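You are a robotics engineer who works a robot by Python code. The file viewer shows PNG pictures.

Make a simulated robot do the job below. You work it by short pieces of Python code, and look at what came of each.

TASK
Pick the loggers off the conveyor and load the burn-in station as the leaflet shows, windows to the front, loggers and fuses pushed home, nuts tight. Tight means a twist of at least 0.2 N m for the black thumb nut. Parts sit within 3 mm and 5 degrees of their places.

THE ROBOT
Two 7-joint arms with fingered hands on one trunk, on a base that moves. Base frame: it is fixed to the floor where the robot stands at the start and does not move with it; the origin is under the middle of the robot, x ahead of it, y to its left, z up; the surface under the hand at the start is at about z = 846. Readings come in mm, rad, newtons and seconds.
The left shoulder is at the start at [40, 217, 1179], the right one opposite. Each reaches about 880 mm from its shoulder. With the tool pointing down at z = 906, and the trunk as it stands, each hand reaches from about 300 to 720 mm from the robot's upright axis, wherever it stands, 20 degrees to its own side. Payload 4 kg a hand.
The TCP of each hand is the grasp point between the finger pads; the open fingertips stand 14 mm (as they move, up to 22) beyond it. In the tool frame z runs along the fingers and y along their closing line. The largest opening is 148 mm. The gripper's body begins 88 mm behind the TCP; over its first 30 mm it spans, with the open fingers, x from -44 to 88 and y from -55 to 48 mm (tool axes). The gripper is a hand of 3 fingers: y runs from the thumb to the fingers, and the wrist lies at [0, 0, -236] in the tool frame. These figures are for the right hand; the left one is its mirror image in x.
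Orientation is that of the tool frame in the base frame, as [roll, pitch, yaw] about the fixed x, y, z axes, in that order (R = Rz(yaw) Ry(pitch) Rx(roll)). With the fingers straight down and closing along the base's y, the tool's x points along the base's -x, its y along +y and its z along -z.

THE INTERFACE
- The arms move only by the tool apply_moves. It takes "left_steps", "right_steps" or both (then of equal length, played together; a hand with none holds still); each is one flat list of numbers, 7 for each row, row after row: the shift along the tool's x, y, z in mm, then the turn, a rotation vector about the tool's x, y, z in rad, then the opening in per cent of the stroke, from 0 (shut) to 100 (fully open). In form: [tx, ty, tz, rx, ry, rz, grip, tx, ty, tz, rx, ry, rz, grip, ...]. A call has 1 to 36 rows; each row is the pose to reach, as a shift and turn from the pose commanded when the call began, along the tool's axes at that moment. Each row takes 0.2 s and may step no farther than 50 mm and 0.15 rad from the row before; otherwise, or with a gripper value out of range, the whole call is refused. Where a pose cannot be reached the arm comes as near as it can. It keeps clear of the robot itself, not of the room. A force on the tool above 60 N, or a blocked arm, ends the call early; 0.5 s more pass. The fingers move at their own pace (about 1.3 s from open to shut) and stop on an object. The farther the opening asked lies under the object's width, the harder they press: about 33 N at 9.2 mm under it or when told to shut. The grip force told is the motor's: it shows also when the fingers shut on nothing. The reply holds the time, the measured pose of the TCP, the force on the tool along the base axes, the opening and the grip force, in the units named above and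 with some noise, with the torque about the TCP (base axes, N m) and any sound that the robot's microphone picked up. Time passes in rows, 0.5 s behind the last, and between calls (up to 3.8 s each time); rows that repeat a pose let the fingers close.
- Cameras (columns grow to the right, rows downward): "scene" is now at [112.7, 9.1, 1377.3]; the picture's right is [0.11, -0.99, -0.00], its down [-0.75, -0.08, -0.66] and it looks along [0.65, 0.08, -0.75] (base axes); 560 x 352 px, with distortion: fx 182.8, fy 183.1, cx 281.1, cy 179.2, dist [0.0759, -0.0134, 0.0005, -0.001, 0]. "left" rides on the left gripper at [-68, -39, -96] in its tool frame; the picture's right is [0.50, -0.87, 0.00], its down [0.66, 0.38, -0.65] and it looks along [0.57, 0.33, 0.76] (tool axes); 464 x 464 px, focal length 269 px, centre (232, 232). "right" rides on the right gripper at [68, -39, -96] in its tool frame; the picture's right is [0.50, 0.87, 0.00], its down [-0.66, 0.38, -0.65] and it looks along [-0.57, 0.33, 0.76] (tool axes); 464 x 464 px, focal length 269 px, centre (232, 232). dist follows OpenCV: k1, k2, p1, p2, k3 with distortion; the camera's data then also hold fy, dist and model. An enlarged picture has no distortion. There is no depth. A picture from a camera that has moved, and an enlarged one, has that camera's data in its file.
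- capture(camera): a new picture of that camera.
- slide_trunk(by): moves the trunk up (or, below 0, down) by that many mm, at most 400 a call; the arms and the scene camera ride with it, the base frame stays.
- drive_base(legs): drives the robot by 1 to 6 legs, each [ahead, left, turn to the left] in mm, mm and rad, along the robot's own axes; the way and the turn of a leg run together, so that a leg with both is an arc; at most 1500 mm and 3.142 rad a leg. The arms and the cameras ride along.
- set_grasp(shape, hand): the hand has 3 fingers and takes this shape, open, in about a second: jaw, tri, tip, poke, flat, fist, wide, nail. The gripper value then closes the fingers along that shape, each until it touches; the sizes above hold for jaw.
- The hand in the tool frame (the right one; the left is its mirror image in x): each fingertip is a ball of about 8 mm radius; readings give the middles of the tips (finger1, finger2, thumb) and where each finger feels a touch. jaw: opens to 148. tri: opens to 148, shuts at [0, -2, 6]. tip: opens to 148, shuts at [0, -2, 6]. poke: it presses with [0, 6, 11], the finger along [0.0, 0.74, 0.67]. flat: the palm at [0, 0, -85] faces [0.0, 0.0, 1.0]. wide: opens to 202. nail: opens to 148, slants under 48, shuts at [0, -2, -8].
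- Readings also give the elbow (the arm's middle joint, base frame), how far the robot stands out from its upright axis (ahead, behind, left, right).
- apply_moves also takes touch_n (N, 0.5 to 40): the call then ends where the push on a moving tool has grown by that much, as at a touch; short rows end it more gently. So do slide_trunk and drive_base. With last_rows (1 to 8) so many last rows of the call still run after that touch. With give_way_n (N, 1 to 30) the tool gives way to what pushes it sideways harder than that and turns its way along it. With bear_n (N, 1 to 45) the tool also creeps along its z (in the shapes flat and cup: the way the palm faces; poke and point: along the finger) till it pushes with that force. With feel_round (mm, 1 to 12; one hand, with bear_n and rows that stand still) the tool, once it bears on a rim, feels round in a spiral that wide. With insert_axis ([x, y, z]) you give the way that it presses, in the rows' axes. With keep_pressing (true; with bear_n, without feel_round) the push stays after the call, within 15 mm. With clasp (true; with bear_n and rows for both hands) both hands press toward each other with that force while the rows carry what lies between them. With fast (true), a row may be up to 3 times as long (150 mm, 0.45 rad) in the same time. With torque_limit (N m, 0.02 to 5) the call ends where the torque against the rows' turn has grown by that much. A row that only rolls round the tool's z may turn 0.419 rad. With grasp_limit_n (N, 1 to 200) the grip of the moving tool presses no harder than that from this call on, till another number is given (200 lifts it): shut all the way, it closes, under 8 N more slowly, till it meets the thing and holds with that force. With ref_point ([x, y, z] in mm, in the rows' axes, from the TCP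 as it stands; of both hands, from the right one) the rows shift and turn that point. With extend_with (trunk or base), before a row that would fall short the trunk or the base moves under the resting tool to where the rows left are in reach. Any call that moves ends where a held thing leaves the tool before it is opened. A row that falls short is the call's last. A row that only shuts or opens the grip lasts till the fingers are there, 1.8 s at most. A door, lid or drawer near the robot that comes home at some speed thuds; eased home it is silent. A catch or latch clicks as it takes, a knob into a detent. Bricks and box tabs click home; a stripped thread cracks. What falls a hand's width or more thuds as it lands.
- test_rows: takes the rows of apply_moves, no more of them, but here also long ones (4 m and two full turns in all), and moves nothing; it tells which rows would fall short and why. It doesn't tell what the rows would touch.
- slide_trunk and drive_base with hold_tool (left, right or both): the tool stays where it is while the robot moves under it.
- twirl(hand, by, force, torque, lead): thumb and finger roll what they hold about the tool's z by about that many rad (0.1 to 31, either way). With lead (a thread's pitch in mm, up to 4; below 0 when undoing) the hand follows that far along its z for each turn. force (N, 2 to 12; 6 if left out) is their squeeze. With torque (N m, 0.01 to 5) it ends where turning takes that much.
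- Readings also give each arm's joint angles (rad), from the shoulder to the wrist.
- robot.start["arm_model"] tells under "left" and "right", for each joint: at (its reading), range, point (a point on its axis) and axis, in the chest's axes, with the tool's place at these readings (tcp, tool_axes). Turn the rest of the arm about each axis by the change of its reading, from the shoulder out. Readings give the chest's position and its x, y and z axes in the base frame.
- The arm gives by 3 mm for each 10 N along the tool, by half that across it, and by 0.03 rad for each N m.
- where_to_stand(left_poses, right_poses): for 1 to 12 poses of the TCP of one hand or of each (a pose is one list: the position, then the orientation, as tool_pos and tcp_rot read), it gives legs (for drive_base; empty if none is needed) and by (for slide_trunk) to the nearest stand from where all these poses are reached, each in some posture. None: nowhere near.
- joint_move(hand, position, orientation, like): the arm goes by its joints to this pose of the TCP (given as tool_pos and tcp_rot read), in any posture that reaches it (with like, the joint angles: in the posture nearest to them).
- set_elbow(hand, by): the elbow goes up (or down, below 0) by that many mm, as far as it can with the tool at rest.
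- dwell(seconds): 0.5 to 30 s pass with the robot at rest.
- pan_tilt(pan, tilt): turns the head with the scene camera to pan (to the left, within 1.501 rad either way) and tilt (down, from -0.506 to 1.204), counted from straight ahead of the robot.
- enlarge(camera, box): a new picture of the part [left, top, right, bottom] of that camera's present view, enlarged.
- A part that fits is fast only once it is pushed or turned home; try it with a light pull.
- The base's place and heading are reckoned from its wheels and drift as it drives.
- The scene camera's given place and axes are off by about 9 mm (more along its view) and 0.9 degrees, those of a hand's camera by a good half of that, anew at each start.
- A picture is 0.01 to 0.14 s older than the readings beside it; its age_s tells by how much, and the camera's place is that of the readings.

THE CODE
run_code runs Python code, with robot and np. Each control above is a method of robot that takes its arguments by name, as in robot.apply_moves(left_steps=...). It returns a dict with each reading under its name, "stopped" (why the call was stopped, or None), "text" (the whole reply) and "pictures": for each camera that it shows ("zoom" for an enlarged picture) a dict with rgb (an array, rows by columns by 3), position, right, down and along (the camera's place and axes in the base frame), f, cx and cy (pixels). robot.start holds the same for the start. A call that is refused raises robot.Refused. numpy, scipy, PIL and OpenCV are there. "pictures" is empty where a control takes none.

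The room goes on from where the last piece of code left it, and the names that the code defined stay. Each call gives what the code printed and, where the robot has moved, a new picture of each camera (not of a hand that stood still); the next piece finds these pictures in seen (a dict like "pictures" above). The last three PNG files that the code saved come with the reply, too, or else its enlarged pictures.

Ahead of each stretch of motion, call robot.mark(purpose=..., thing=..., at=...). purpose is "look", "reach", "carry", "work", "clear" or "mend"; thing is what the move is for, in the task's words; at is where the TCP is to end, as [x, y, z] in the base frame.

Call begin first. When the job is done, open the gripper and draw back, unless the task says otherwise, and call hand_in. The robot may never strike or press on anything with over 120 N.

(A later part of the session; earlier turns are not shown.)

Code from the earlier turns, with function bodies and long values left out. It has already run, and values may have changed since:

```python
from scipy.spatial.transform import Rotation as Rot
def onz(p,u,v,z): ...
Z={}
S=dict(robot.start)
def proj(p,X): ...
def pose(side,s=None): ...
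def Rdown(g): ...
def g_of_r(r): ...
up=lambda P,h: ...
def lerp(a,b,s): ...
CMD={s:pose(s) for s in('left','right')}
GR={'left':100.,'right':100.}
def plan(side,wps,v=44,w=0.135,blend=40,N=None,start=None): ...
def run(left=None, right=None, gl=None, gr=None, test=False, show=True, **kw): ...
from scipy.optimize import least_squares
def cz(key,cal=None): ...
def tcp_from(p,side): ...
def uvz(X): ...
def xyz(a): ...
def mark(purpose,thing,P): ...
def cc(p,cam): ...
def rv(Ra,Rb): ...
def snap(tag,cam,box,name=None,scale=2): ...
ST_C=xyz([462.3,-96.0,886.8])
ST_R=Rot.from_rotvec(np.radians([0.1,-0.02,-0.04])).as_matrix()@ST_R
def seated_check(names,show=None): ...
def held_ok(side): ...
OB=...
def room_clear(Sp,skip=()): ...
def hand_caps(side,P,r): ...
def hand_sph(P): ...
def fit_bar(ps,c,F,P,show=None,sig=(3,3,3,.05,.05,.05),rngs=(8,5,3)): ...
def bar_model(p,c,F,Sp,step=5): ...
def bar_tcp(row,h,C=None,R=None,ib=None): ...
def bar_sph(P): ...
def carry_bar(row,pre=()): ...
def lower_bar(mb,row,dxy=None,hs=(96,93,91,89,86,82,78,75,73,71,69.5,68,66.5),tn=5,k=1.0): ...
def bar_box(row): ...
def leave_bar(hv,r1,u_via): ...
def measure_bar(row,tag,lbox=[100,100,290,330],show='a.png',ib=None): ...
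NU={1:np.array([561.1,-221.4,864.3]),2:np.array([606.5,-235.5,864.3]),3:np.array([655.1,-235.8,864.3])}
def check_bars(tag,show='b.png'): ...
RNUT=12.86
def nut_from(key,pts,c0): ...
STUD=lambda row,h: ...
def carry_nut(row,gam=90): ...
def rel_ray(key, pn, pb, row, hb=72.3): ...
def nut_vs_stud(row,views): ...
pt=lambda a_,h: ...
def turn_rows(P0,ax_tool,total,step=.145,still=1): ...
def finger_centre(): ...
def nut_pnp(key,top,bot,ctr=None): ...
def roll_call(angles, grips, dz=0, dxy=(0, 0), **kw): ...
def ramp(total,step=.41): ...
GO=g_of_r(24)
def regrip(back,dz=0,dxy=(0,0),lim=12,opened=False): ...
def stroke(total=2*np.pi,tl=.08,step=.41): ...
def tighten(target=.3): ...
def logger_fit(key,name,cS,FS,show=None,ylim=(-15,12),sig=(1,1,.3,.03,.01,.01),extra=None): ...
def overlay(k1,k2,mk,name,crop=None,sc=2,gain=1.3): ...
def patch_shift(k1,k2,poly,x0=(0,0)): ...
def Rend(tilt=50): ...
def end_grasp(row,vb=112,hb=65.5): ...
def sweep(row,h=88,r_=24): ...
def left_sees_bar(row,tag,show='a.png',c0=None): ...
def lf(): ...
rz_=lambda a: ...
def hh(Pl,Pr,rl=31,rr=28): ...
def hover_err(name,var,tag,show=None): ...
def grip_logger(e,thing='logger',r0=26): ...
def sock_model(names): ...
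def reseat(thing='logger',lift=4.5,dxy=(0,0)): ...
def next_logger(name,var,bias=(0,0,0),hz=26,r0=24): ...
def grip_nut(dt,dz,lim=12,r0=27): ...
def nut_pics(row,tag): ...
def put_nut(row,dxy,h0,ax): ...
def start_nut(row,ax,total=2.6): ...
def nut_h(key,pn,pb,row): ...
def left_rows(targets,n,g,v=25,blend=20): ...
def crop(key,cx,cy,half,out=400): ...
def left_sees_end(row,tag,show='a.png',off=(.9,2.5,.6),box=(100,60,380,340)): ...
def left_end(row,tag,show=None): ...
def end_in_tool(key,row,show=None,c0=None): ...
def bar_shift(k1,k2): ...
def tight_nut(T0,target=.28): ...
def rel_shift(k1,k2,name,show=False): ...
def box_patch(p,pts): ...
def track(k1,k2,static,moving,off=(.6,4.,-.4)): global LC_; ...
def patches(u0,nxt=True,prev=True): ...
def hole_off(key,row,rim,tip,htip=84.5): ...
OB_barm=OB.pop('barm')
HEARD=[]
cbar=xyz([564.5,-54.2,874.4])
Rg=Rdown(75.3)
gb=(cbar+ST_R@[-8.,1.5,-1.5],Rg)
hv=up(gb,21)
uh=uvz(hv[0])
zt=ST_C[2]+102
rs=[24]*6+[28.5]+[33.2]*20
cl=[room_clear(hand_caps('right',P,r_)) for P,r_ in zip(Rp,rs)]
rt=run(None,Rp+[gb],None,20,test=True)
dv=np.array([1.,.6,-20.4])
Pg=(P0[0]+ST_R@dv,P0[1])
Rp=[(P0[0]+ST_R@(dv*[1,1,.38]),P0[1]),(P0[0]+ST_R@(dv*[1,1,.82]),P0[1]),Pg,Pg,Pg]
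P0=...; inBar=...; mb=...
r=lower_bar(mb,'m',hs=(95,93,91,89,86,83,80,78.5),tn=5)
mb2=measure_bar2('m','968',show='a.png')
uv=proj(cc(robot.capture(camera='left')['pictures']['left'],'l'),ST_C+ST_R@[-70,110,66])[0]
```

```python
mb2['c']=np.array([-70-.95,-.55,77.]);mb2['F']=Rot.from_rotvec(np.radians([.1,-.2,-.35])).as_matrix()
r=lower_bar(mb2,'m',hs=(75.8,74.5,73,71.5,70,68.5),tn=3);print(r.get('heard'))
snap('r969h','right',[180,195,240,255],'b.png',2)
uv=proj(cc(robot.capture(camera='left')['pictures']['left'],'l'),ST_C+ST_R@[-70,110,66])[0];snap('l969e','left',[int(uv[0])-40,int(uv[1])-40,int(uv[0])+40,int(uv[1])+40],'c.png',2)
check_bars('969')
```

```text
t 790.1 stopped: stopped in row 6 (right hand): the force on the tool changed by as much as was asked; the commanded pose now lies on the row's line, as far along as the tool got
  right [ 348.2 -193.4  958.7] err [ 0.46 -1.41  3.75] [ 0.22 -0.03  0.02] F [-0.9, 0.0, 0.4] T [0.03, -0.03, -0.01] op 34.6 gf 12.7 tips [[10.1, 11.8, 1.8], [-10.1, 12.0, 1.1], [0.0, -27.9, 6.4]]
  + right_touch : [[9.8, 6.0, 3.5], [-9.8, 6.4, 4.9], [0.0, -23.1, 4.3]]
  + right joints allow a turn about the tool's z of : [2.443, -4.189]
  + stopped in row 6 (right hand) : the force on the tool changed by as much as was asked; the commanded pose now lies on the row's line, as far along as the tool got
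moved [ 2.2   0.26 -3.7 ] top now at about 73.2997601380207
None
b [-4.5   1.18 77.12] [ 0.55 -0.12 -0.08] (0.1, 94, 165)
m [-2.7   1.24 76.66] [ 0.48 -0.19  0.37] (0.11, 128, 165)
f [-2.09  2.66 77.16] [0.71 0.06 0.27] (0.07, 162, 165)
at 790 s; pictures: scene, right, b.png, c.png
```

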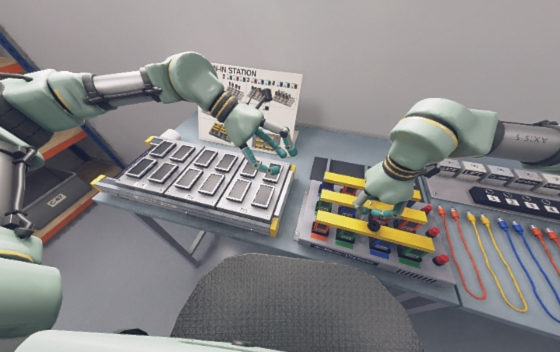

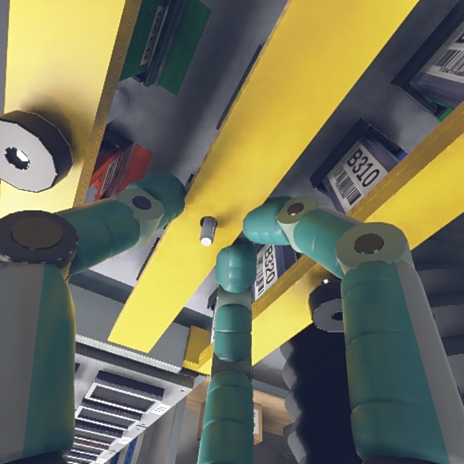

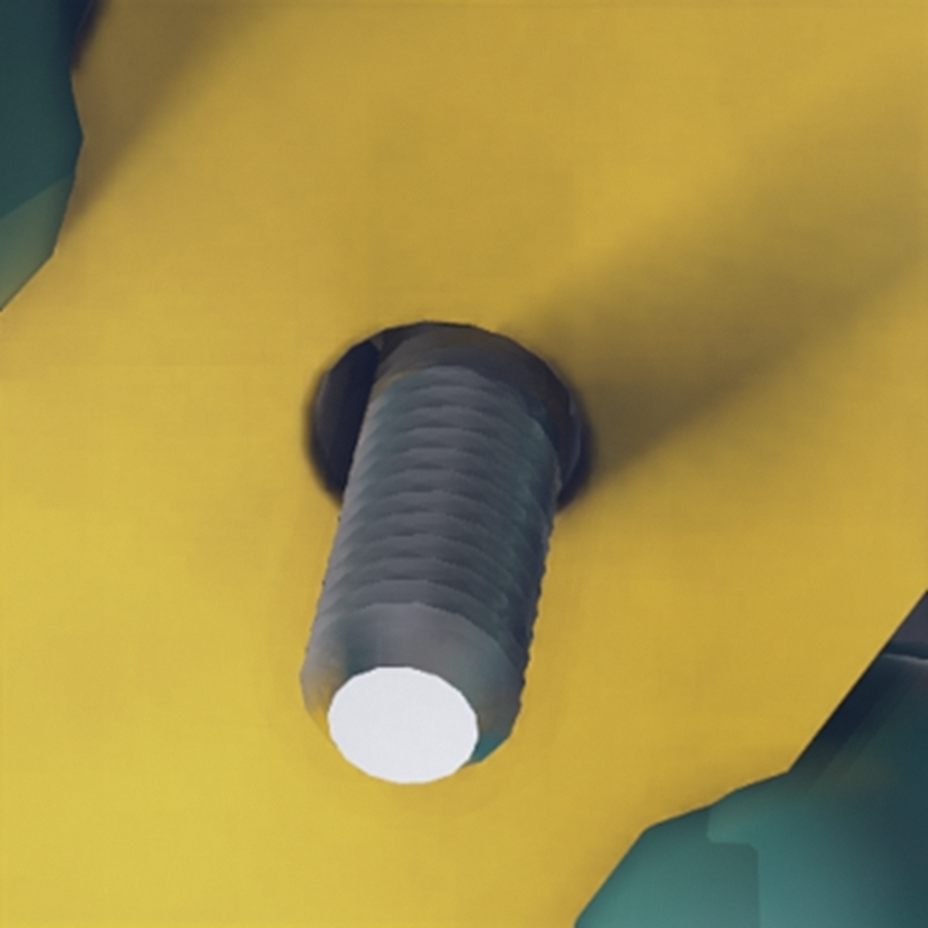

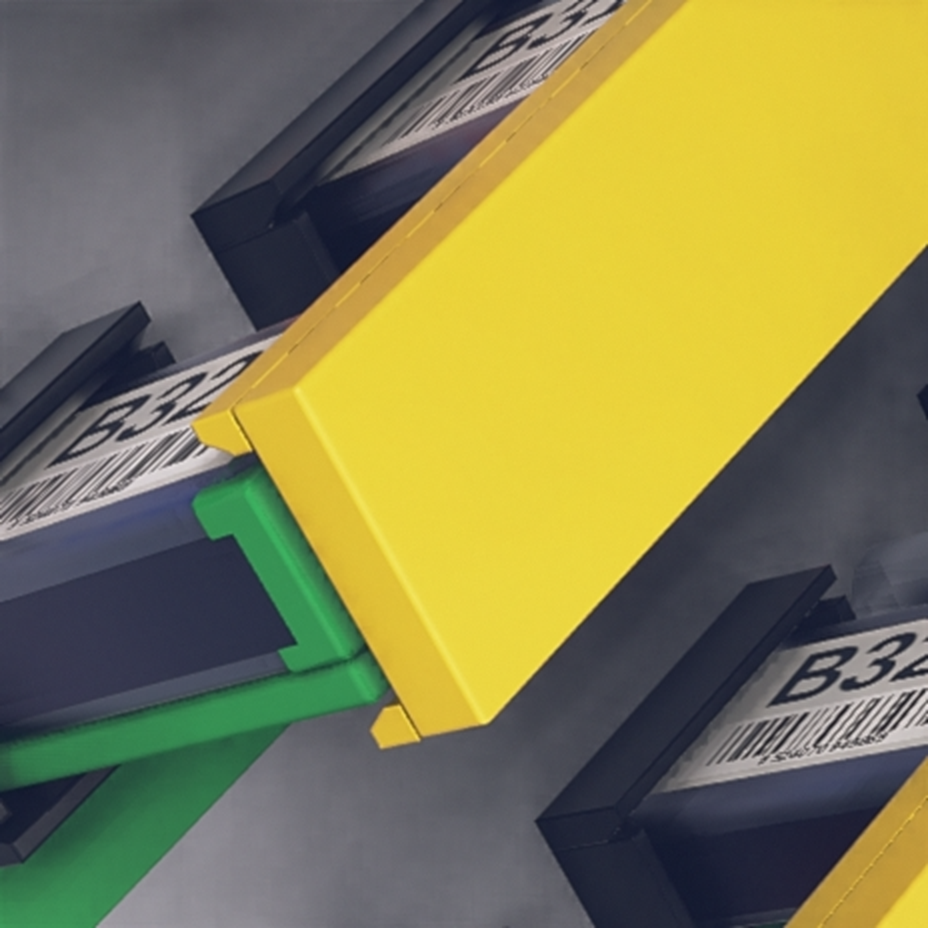

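```python
import inspect
names=['lf','left_rows','end_grasp','bar_shift','patch_shift','hole_off','nut_pnp','nut_h','fit_bar','inBar','check_bars','seated_check','end_in_tool','rel_ray','turn_rows','zoom','circ3','STUD','dW','measure_bar2','lower_bar','carry_bar','brief','upd','pose','hh','held_ok']
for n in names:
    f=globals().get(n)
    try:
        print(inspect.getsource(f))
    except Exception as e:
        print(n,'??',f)
print(S['right_fingertips'],GO,GR,NU,RNUT)
print(ST_R.T@(pose('right')[0]-STUD('m',0)))
print(OB.keys())
```

```text
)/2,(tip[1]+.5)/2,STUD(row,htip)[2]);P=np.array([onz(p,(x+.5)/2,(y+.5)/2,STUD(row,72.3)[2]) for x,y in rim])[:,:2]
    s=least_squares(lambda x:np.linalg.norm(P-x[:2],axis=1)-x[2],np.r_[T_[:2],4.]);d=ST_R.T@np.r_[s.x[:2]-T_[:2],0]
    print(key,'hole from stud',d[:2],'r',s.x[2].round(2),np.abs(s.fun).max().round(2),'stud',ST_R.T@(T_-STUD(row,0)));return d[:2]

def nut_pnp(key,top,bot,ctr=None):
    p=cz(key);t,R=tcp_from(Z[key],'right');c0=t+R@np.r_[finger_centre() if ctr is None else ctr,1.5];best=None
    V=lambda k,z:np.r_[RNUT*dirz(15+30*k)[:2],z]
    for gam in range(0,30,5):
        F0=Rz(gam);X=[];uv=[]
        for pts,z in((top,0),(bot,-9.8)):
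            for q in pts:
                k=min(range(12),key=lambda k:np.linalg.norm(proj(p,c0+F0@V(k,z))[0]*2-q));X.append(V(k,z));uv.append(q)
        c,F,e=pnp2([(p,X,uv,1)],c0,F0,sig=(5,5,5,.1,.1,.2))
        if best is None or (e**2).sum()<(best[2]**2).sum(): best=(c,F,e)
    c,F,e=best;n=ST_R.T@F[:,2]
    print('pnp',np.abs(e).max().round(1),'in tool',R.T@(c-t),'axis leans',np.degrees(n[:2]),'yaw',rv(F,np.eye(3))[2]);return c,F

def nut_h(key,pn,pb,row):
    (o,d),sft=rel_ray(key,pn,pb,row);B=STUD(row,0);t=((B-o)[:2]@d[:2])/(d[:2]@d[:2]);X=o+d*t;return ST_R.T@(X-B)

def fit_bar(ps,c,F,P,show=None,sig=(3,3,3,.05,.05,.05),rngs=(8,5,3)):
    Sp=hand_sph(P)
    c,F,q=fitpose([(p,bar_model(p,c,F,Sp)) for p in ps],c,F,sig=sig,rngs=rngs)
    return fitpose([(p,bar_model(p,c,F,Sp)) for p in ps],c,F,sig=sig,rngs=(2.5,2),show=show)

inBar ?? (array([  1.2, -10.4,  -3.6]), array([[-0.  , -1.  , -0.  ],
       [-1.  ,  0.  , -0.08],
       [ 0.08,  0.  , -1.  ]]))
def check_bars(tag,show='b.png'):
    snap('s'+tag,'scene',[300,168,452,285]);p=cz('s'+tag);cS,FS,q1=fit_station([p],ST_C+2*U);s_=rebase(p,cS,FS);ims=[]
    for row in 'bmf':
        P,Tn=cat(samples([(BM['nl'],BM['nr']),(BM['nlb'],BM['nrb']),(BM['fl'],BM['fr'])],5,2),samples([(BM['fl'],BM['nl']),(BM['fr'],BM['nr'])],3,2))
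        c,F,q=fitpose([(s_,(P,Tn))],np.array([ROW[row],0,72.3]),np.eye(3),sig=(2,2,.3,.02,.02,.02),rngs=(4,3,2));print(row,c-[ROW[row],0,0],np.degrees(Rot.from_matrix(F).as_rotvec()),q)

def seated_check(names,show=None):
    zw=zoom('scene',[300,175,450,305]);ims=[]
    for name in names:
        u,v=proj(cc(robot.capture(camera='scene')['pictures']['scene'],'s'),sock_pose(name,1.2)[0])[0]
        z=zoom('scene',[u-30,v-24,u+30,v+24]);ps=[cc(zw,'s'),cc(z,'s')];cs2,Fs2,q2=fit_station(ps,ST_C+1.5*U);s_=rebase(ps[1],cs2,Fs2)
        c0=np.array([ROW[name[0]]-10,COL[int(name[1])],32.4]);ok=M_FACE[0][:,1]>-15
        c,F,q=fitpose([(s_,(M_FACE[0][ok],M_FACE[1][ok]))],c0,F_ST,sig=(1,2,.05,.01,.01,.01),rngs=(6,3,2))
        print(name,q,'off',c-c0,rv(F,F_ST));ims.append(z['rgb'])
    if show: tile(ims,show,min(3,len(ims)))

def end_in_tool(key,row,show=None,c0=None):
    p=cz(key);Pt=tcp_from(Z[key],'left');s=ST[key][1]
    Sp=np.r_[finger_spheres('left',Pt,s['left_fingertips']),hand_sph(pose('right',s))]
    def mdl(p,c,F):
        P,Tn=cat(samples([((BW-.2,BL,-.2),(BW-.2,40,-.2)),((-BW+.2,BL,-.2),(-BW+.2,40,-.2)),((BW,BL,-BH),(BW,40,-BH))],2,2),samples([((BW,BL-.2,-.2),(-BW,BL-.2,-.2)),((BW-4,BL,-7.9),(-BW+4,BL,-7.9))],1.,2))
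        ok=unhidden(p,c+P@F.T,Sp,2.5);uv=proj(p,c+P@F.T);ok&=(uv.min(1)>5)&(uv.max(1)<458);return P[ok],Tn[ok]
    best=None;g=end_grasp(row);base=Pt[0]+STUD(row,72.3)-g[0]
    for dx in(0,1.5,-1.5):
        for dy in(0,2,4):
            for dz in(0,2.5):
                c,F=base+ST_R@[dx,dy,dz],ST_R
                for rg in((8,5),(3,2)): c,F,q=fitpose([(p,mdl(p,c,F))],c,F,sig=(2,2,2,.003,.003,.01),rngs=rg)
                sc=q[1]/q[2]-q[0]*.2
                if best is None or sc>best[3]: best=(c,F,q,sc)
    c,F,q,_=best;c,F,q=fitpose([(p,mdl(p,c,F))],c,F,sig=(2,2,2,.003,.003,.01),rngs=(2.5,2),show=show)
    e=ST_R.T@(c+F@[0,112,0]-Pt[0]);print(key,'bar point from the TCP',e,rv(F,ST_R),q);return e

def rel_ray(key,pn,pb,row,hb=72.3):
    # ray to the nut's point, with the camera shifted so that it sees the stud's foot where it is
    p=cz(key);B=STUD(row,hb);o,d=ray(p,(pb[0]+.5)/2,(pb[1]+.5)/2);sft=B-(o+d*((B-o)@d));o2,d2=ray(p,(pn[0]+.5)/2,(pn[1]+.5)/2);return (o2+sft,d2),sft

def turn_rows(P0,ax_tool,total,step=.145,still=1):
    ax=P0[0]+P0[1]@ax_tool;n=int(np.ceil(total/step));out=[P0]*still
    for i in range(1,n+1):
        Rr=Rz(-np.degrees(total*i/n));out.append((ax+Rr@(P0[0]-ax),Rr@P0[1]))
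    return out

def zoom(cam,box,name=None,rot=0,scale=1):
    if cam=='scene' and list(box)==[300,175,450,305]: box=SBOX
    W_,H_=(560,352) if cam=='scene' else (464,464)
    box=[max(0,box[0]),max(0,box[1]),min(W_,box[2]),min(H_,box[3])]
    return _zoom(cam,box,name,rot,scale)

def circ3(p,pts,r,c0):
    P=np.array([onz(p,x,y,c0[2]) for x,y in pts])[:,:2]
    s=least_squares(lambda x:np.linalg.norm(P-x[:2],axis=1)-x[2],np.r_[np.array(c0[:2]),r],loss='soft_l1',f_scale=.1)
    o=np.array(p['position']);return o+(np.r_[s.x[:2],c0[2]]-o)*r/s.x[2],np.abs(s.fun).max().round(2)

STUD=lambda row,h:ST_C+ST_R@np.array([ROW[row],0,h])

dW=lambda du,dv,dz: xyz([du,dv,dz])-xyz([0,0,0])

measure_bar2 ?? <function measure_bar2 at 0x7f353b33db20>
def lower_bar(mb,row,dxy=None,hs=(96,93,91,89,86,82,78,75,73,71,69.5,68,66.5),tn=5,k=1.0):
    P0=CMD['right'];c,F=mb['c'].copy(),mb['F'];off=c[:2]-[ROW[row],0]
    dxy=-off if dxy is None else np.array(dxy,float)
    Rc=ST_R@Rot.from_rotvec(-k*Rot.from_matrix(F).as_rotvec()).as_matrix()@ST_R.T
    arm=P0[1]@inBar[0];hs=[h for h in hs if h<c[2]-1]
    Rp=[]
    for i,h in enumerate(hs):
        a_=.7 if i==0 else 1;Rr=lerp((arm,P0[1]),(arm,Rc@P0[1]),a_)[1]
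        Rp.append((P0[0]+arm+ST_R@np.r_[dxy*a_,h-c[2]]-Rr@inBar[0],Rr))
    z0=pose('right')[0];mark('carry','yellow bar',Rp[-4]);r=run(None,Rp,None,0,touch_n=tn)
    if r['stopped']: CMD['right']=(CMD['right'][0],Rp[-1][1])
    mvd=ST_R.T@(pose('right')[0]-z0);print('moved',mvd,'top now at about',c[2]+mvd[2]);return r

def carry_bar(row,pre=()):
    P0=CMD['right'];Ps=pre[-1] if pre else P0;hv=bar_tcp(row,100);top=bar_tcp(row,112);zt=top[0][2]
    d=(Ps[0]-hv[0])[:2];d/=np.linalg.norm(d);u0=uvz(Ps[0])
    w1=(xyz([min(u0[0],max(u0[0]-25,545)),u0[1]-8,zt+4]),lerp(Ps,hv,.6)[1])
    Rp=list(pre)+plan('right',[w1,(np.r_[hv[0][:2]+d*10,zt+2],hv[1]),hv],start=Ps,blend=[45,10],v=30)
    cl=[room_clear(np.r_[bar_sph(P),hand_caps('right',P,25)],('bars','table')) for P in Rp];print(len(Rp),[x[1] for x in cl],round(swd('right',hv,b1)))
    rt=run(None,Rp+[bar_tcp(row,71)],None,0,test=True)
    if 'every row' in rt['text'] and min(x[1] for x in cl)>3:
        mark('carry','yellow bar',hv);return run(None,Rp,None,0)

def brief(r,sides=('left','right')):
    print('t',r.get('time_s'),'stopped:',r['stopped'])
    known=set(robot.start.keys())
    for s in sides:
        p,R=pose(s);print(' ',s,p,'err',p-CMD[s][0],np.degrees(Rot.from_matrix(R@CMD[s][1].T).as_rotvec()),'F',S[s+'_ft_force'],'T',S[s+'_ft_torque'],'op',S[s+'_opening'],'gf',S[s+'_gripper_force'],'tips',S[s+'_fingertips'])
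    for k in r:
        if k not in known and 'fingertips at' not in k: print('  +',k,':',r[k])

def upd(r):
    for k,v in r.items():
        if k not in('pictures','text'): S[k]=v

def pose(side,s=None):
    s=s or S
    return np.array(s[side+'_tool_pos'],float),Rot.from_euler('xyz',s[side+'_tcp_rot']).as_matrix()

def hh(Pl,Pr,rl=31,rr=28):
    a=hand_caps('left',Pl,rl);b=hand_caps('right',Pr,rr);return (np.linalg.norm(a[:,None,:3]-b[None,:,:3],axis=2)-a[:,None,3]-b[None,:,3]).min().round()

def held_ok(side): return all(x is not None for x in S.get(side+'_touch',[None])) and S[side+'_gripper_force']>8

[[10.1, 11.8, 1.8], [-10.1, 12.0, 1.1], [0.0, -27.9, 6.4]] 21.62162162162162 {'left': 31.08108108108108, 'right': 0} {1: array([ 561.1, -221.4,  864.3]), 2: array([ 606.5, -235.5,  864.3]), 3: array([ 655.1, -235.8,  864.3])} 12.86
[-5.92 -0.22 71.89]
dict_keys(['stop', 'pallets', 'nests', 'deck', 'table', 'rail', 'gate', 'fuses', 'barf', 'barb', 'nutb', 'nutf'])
at 790 s; pictures: none, as the robot has not moved
```

```python
print([k for k in Z if k.startswith('r96')], Z['r969h'].keys(), Z['r969h']['f'],Z['r969h']['cx'],Z['r969h']['cy'],Z['r969h']['rgb'].shape)
p=robot.capture(camera='right')['pictures']['right']
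uv=proj(cc(p,'r'),STUD('m',72.3))[0];print(uv)
snap('r970h','right',[int(uv[0])-22,int(uv[1])-28,int(uv[0])+22,int(uv[1])+16],'a.png',2)
snap('s970','scene',[300,168,452,285],'b.png',2)
print(S['right_ft_force'],S['right_ft_torque'])
```

```text
['r960', 'r961w', 'r961', 'r962', 'r963w', 'r963', 'r964w', 'r964', 'r965', 'r966w', 'r966', 'r967w', 'r967', 'r968w', 'r968', 'r968h', 'r969h'] dict_keys(['position', 'right', 'down', 'along', 'f', 'cx', 'cy', 'age_s', 'rgb']) 2078.7 402.1 286.1 (464, 464, 3)
[212.65 222.4 ]
[-0.9, 0.0, 0.4] [0.03, -0.03, -0.01]
at 790 s; pictures: a.png, b.png
```

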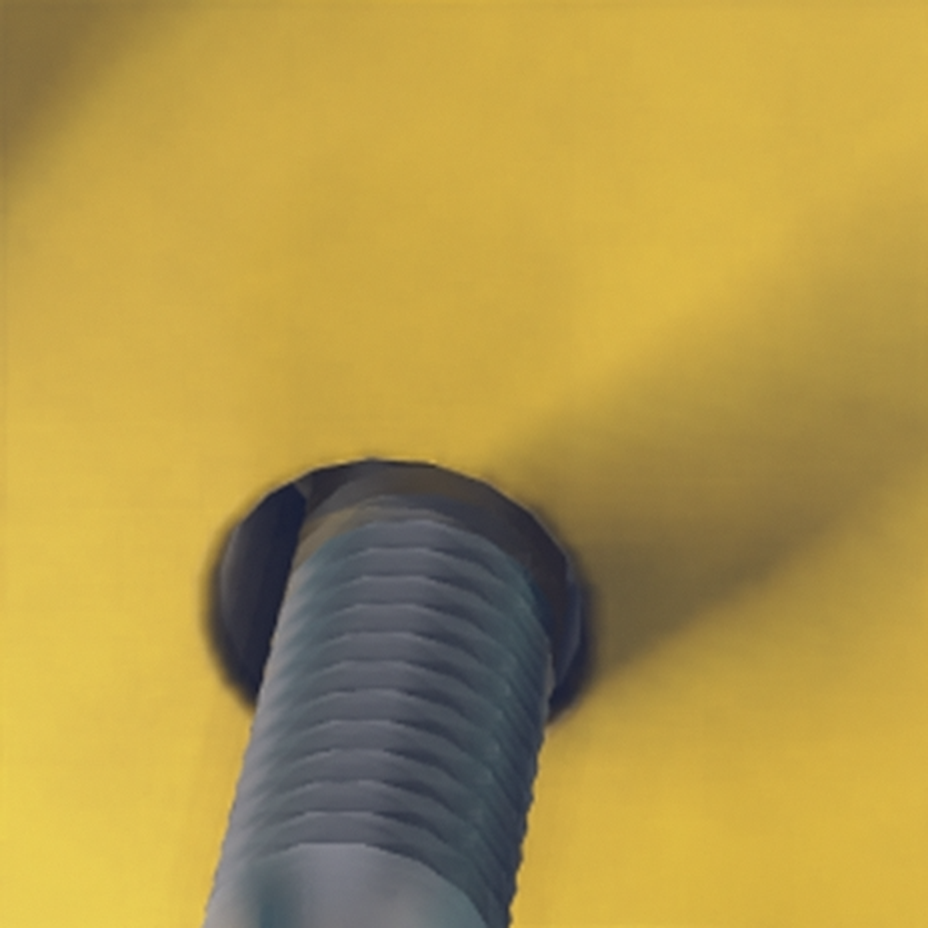

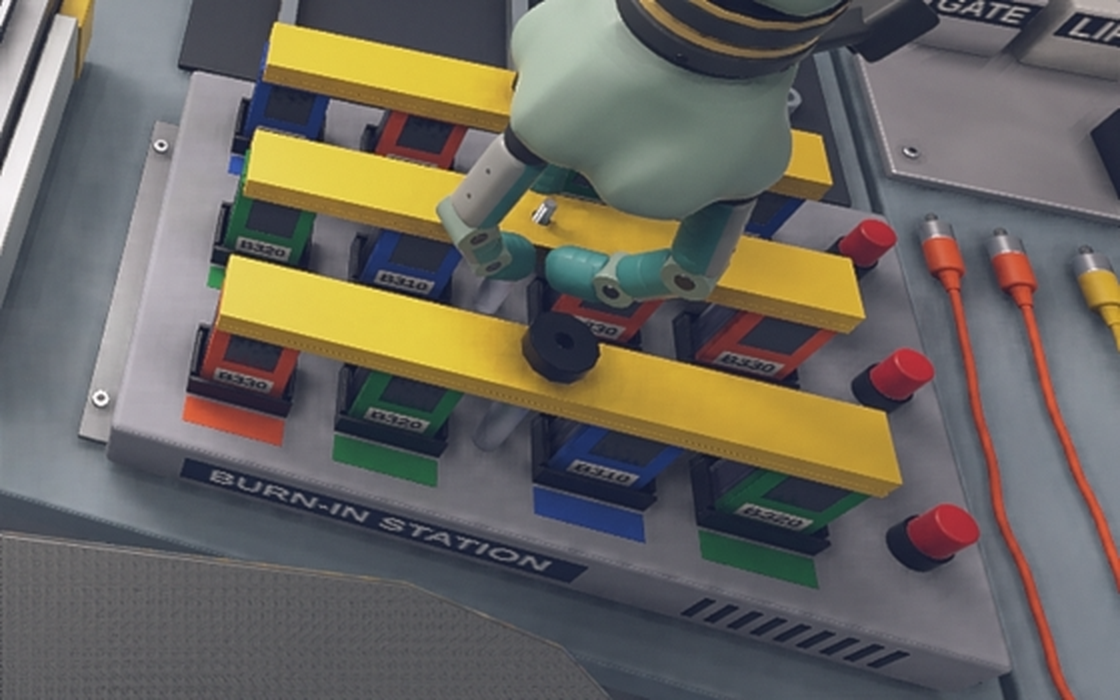

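```python
p=cz('r970h');print(ST_R.T@np.array(p['right']),ST_R.T@np.array(p['down']),ST_R.T@np.array(p['along']))
rim=[(205,590),(222,530),(290,482),(375,460),(460,475),(545,520),(590,580),(597,630),(575,695),(250,700),(215,645)]
def hole_vs_edges(key,row,le,ri,rim):
    p=cz(key);h=STUD(row,72.3)[2];P=np.array([onz(p,(x+.5)/2,(y+.5)/2,h) for x,y in rim])[:,:2]
    s=least_squares(lambda x:np.linalg.norm(P-x[:2],axis=1)-x[2],np.r_[P.mean(0),4.]);out=[]
    for e in(le,ri):
        A=np.array([onz(p,(x+.5)/2,(y+.5)/2,h) for x,y in e])[:,:2];t=A[-1]-A[0];t/=np.linalg.norm(t);n=np.array([t[1],-t[0]]);out.append(((A.mean(0)-s.x[:2])@n,ST_R.T@np.r_[n,0]))
    print('r',s.x[2],out,'stud axis off the hole centre by',(out[0][0]+out[1][0])/2)
hole_vs_edges('r970h','m',[(293,570),(207,920)],[(552,670),(511,920)],rim)
```

```text
[-0.86 -0.5  -0.06] [-0.43  0.67  0.61] [-0.27  0.55 -0.79]
r 4.090935934234358 [(np.float64(2.4409117417236597), array([ 0.96,  0.27, -0.  ])), (np.float64(-3.287423635814653), array([ 0.94,  0.35, -0.  ]))] stud axis off the hole centre by -0.4232559470454966
at 790 s; pictures: none, as the robot has not moved
```

```python
P0=CMD['right'];Pn=(P0[0]+ST_R@[-.4,-.1,0],P0[1]);mark('carry','yellow bar',Pn)
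r=run(None,[Pn],None,0);print(r.get('heard'),HEARD)
snap('r971h','right',[190,194,234,238],'a.png',2)
```

```text
t 790.5 stopped: None
  right [ 347.  -192.7  958.1] err [-0.79  0.69 -0.6 ] [ 0.06  0.07 -0.04] F [-0.8, 0.0, -1.1] T [-0.01, -0.01, 0.03] op 34.6 gf 13.0 tips [[10.1, 11.8, 1.8], [-10.1, 12.0, 1.1], [0.0, -27.9, 6.4]]
  + right_touch : [[9.5, 5.3, 3.5], [-10.6, 6.0, 3.2], [0.0, -21.8, 4.8]]
  + right joints allow a turn about the tool's z of : [2.443, -4.189]
None []
at 790 s; pictures: scene, a.png
```

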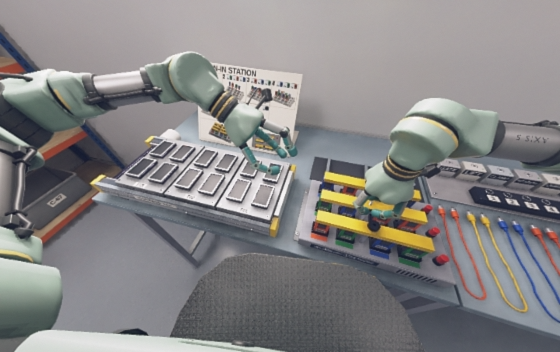

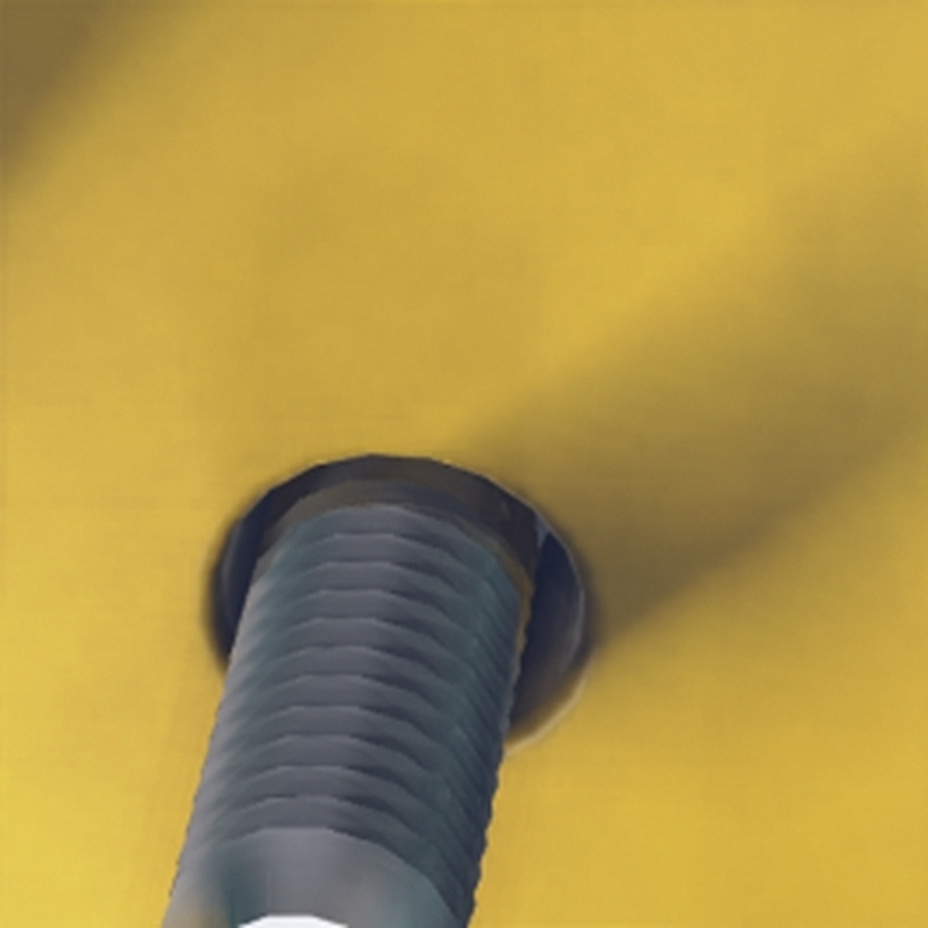

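```python
rim=[(205,590),(222,528),(290,477),(375,455),(460,470),(545,515),(590,580),(597,630),(575,695),(520,745),(213,645)]
hole_vs_edges('r971h','m',[(250,595),(172,900)],[(526,625),(476,890)],rim)
check_bars('971')
hv=(xyz(NU[3])+[0,0,26],Rdown(30));Rp=leave_bar(hv,33.2,545)
rt=run(None,Rp,None,[33.2]*7+[27],test=True)
print(OB['nutb'],OB_barm,OB['barb'])
```

```text
r 4.156387049422716 [(np.float64(3.1805673919585966), array([ 0.97,  0.25, -0.  ])), (np.float64(-2.650366762908611), array([ 0.94,  0.33, -0.  ]))] stud axis off the hole centre by 0.26510031452499283
b [-4.49  1.16 77.1 ] [ 0.58 -0.09 -0.06] (0.09, 94, 165)
m [-3.12  0.88 76.26] [ 0.44 -0.11  0.33] (0.11, 125, 165)
f [-2.06  2.68 77.16] [0.7  0.06 0.26] (0.07, 162, 165)
16 [('loggers', 14), ('nutb', 21), ('loggers', 20), ('nutb', 14), ('barb', 22), ('barb', 22), ('barb', 30), ('barb', 50), ('barb', 70), ('gate', 82), ('table', 61), ('table', 39), ('table', 30)]
every row is in reach
((np.float64(449.30996910677294), np.float64(-109.15542120949831), np.float64(959.2998613991161)), (np.float64(475.30996910677294), np.float64(-83.15542120949831), np.float64(974.2998613991161))) ((np.float64(377.3007211456966), np.float64(-221.31765540263626), 946), (np.float64(407.3007211456966), np.float64(28.682344597363738), 959.5)) ((np.float64(447.3), np.float64(-221.0), 946), (np.float64(477.3), np.float64(29.0), 959.5))
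at 790 s; pictures: scene, 1260_zoom.png
```

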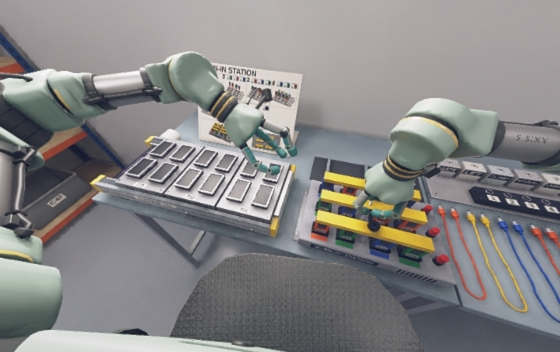

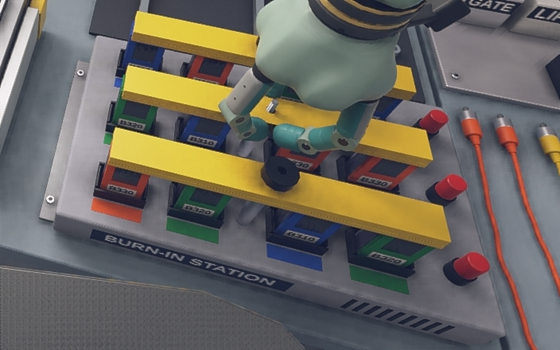

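```python
mark('reach','black thumb nut',hv)
r=run(None,Rp,None,[33.2]*7+[27]);print(r.get('heard'),HEARD)
OB['barm']=OB_barm
snap('r972','right',[150,150,300,300],'a.png',2)
check_bars('972')
```

```text
t 794.9 stopped: None
  right [ 574.1 -397.2  890.3] err [2.35 0.12 0.  ] [0.   0.07 0.17] F [0.8, -0.6, 0.2] T [-0.06, -0.02, 0.02] op 40.3 gf 0.1 tips [[24.9, 14.4, 6.2], [-23.8, 13.5, 5.7], [0.0, -27.9, 6.4]]
  + right joints allow a turn about the tool's z of : [2.618, -3.665]
None []
b [-4.72  1.17 77.36] [ 0.69 -0.07  0.06] (0.09, 149, 165)
m [-4.35  0.98 77.02] [0.53 0.04 0.56] (0.06, 165, 165)
f [-2.03  2.57 77.16] [0.73 0.   0.28] (0.06, 163, 165)
at 795 s; pictures: scene, right, a.png
```

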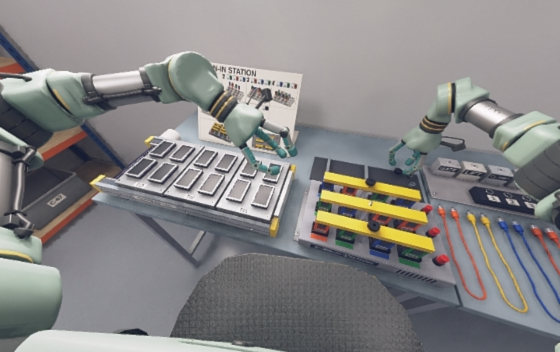

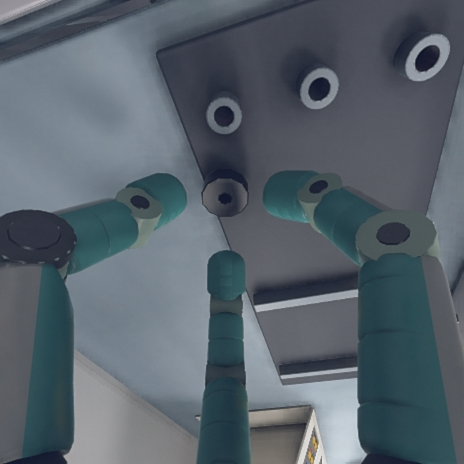

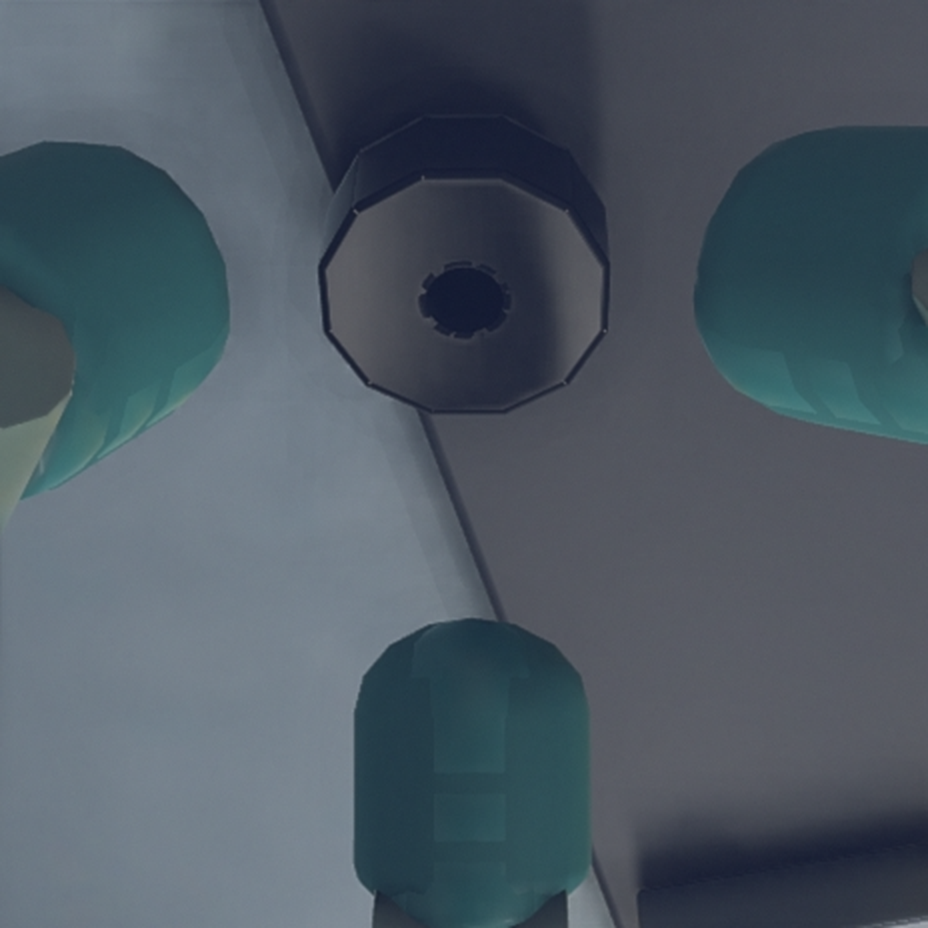

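```python
pts=[(424,178),(501,179),(567,212),(604,267),(603,331),(566,383),(501,412),(432,411),(369,384),(329,331),(325,268),(358,212)]
c,e,az=nut_from('r972',pts,xyz(NU[3]));t,R=tcp_from(Z['r972'],'right');print(uvz(c),e,az,'in tool',R.T@(c-t),finger_centre())
for cam,k,nm,w in(('left','l','a.png',14),('scene','s','b.png',8)):
    p=robot.capture(camera=cam)['pictures'][cam];uv=proj(cc(p,k),STUD('m',76))[0];print(uv)
    snap(k+'973h',cam,[int(uv[0])-w,int(uv[1])-w,int(uv[0])+w,int(uv[1])+w],nm,2)
    p=cz(k+'973h');print(ST_R.T@np.array(p['right']),ST_R.T@np.array(p['along']))
```

```text
[ 657.07 -231.9   858.72] 0.1 0.25839250621782106 in tool [-4.46  2.04 31.26] [0.81 0.11]
[296.13  45.27]
[-0.5  -0.56  0.66] [-0.57 -0.36 -0.74]
[371.14 204.47]
[ 0.27 -0.96  0.  ] [ 0.63  0.18 -0.75]
at 795 s; pictures: a.png, b.png
```

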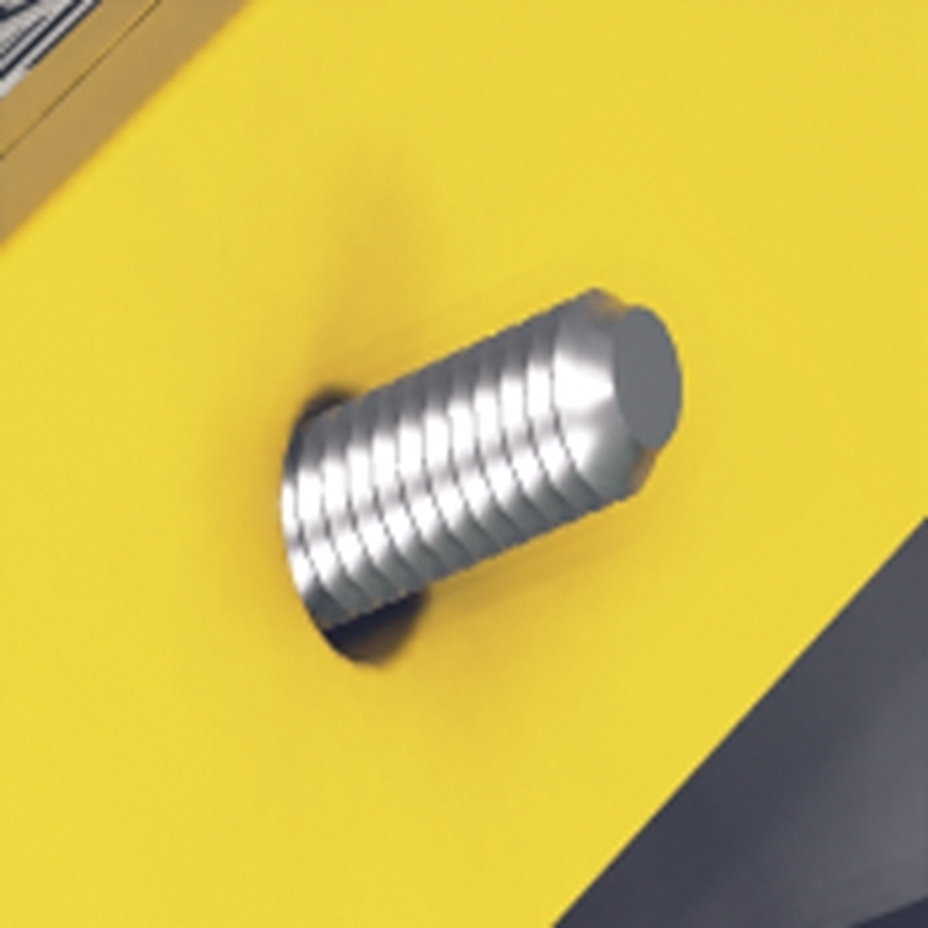

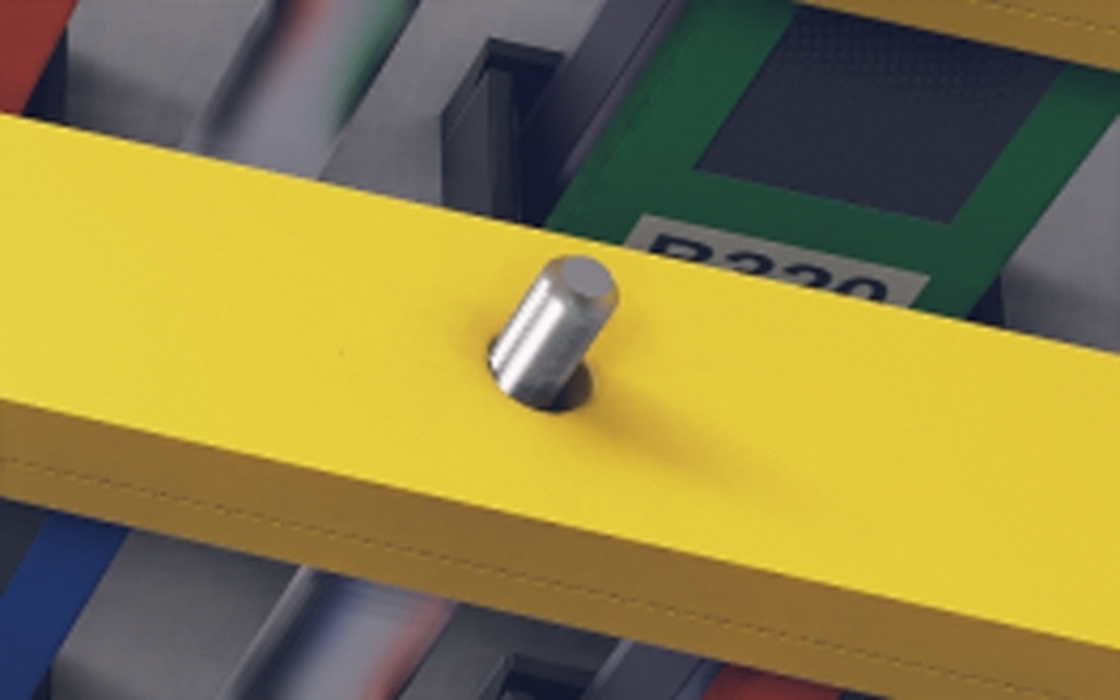

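```python
hole_vs_edges('l973h','m',[(372,394),(590,291)],[(420,588),(635,492)],[(330,390),(303,412),(283,480),(285,545),(305,605),(335,648),(372,665),(405,645),(425,600),(358,396)])
hole_vs_edges('s973h','m',[(499,338),(545,272)],[(578,362),(616,306)],[(497,339),(488,356),(497,384),(520,403),(550,411),(580,404),(593,386),(587,366)])
for pts in ([(424,178),(501,179),(567,212),(604,267),(603,331),(566,383),(501,412),(432,411),(369,384),(329,331),(325,268),(358,212)],
            [(422,174),(502,175),(570,209),(610,265),(608,332),(570,386),(503,414),(430,413),(366,386),(324,332),(319,266),(354,209)]):
    c,e,az=nut_from('r972',pts,xyz(NU[3]));print(uvz(c),e,az,'in tool',R.T@(c-t))
X=onz(cz('r972'),(465+.5)/2,(300+.5)/2,864.3);print(uvz(X),R.T@(X-t),t,pose('right')[0])
```

```text
r 3.99521073263879 [(np.float64(-3.3622657677667243), array([-0.98,  0.21, -0.  ])), (np.float64(2.3833560702307537), array([-0.97,  0.23, -0.  ]))] stud axis off the hole centre by -0.4894548487679853
r 3.949580383072538 [(np.float64(-3.7606081393389466), array([-0.44, -0.9 ,  0.  ])), (np.float64(1.9506290906060528), array([-0.44, -0.9 ,  0.  ]))] stud axis off the hole centre by -0.9049895243664469
[ 657.07 -231.9   858.72] 0.1 0.25839250621782106 in tool [-4.46  2.04 31.26]
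[ 656.24 -234.56  862.87] 0.22 0.28821140470526935 in tool [-1.98  0.75 27.11]
[ 655.94 -235.59  864.3 ] [-1.03  0.24 25.68] [ 571.83 -398.01  889.98] [ 574.1 -397.2  890.3]
at 795 s; pictures: none, as the robot has not moved
```

```python
r=grip_nut((-2.0,.3),24.6)
snap('r974','right',[172,172,292,292],'a.png',2);print(S['right_touch'],HEARD)
```

```text
t 797.4 stopped: None
  right [ 574.9 -394.7  864.4] err [ 1.57  1.36 -1.3 ] [-0.08 -0.05  0.29] F [-0.6, 0.6, 0.2] T [0.01, -0.01, -0.04] op 20.6 gf 12.0 tips [[15.9, 9.5, 5.4], [-15.9, 8.1, 5.5], [-0.6, -16.6, 5.2]]
  + left_mean force : [0.11, 0.01, 0.05]
  + right_mean force : [0.06, 0.01, 0.14]
  + right_touch : [[11.0, 6.5, 6.4], [-10.9, 5.6, 5.5], [2.4, -10.9, 5.2]]
  + right joints allow a turn about the tool's z of : [2.618, -3.665]
None
[[11.0, 6.5, 6.4], [-10.9, 5.6, 5.5], [2.4, -10.9, 5.2]] []
at 797 s; pictures: scene, right, a.png
```

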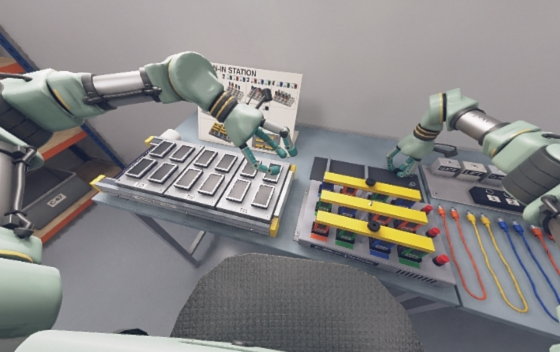

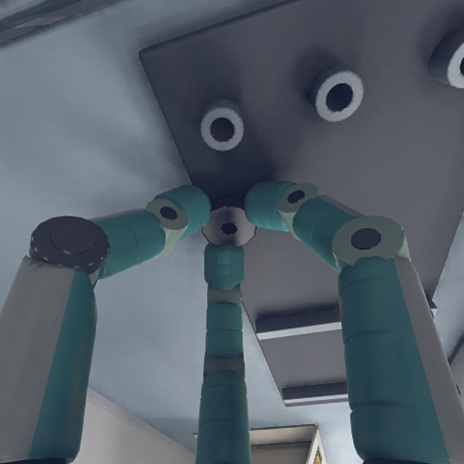

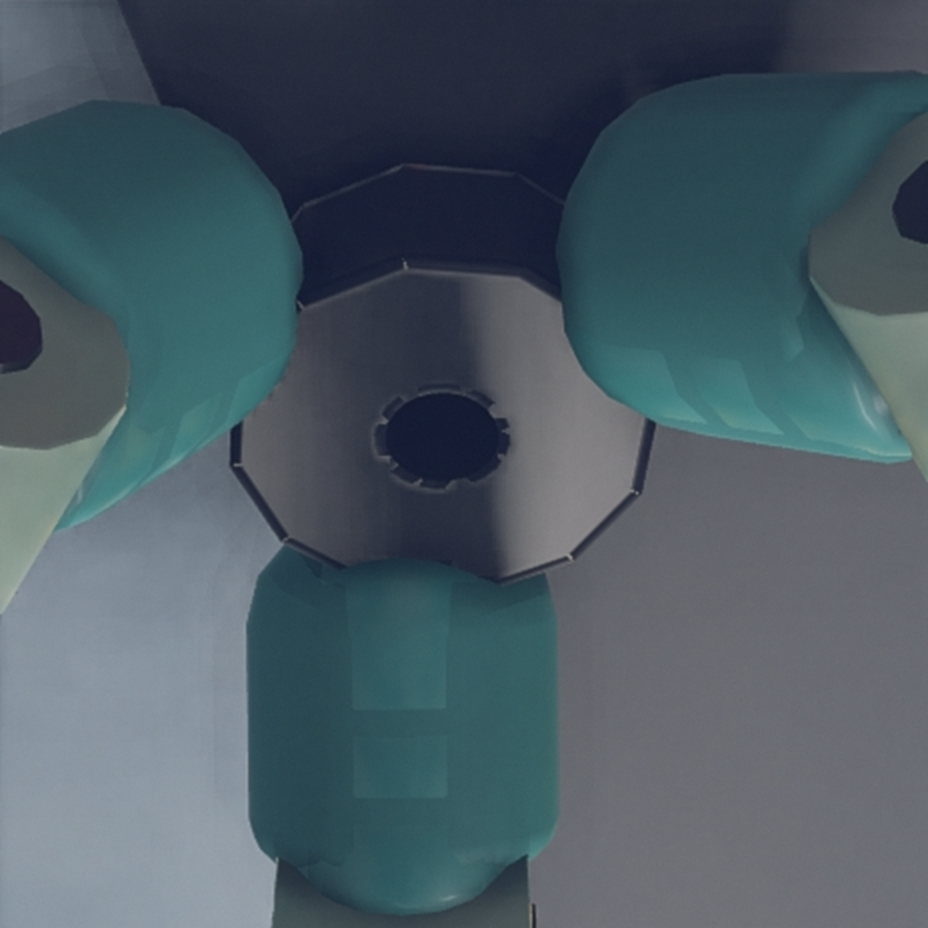

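```python
NROW='m'
r=carry_nut('m',gam=75.3);print(HEARD,S['right_touch'])
nut_pics('m','975')
```

```text
15 [63, 65, 73, 90, 108, 121, 111, 84, 58, 36, 19, 14, 16, 15, 9]
every row is in reach
t 800.8 stopped: None
  right [ 354.1 -194.3  992.7] err [-0.31 -0.05 -0.11] [ 0.13 -0.19  0.08] F [0.1, -0.2, 0.2] T [-0.02, 0.0, -0.04] op 21.1 gf 12.1 tips [[15.9, 9.5, 5.4], [-15.2, 8.7, 5.3], [-0.6, -16.6, 5.2]]
  + right_touch : [[13.0, 7.2, 4.5], [-10.1, 8.3, 5.1], [1.8, -10.5, 4.9]]
  + right joints allow a turn about the tool's z of : [2.618, -4.014]
[] [[13.0, 7.2, 4.5], [-10.1, 8.3, 5.1], [1.8, -10.5, 4.9]]
at 801 s; pictures: scene, right, b.png, a.png, c.png
```

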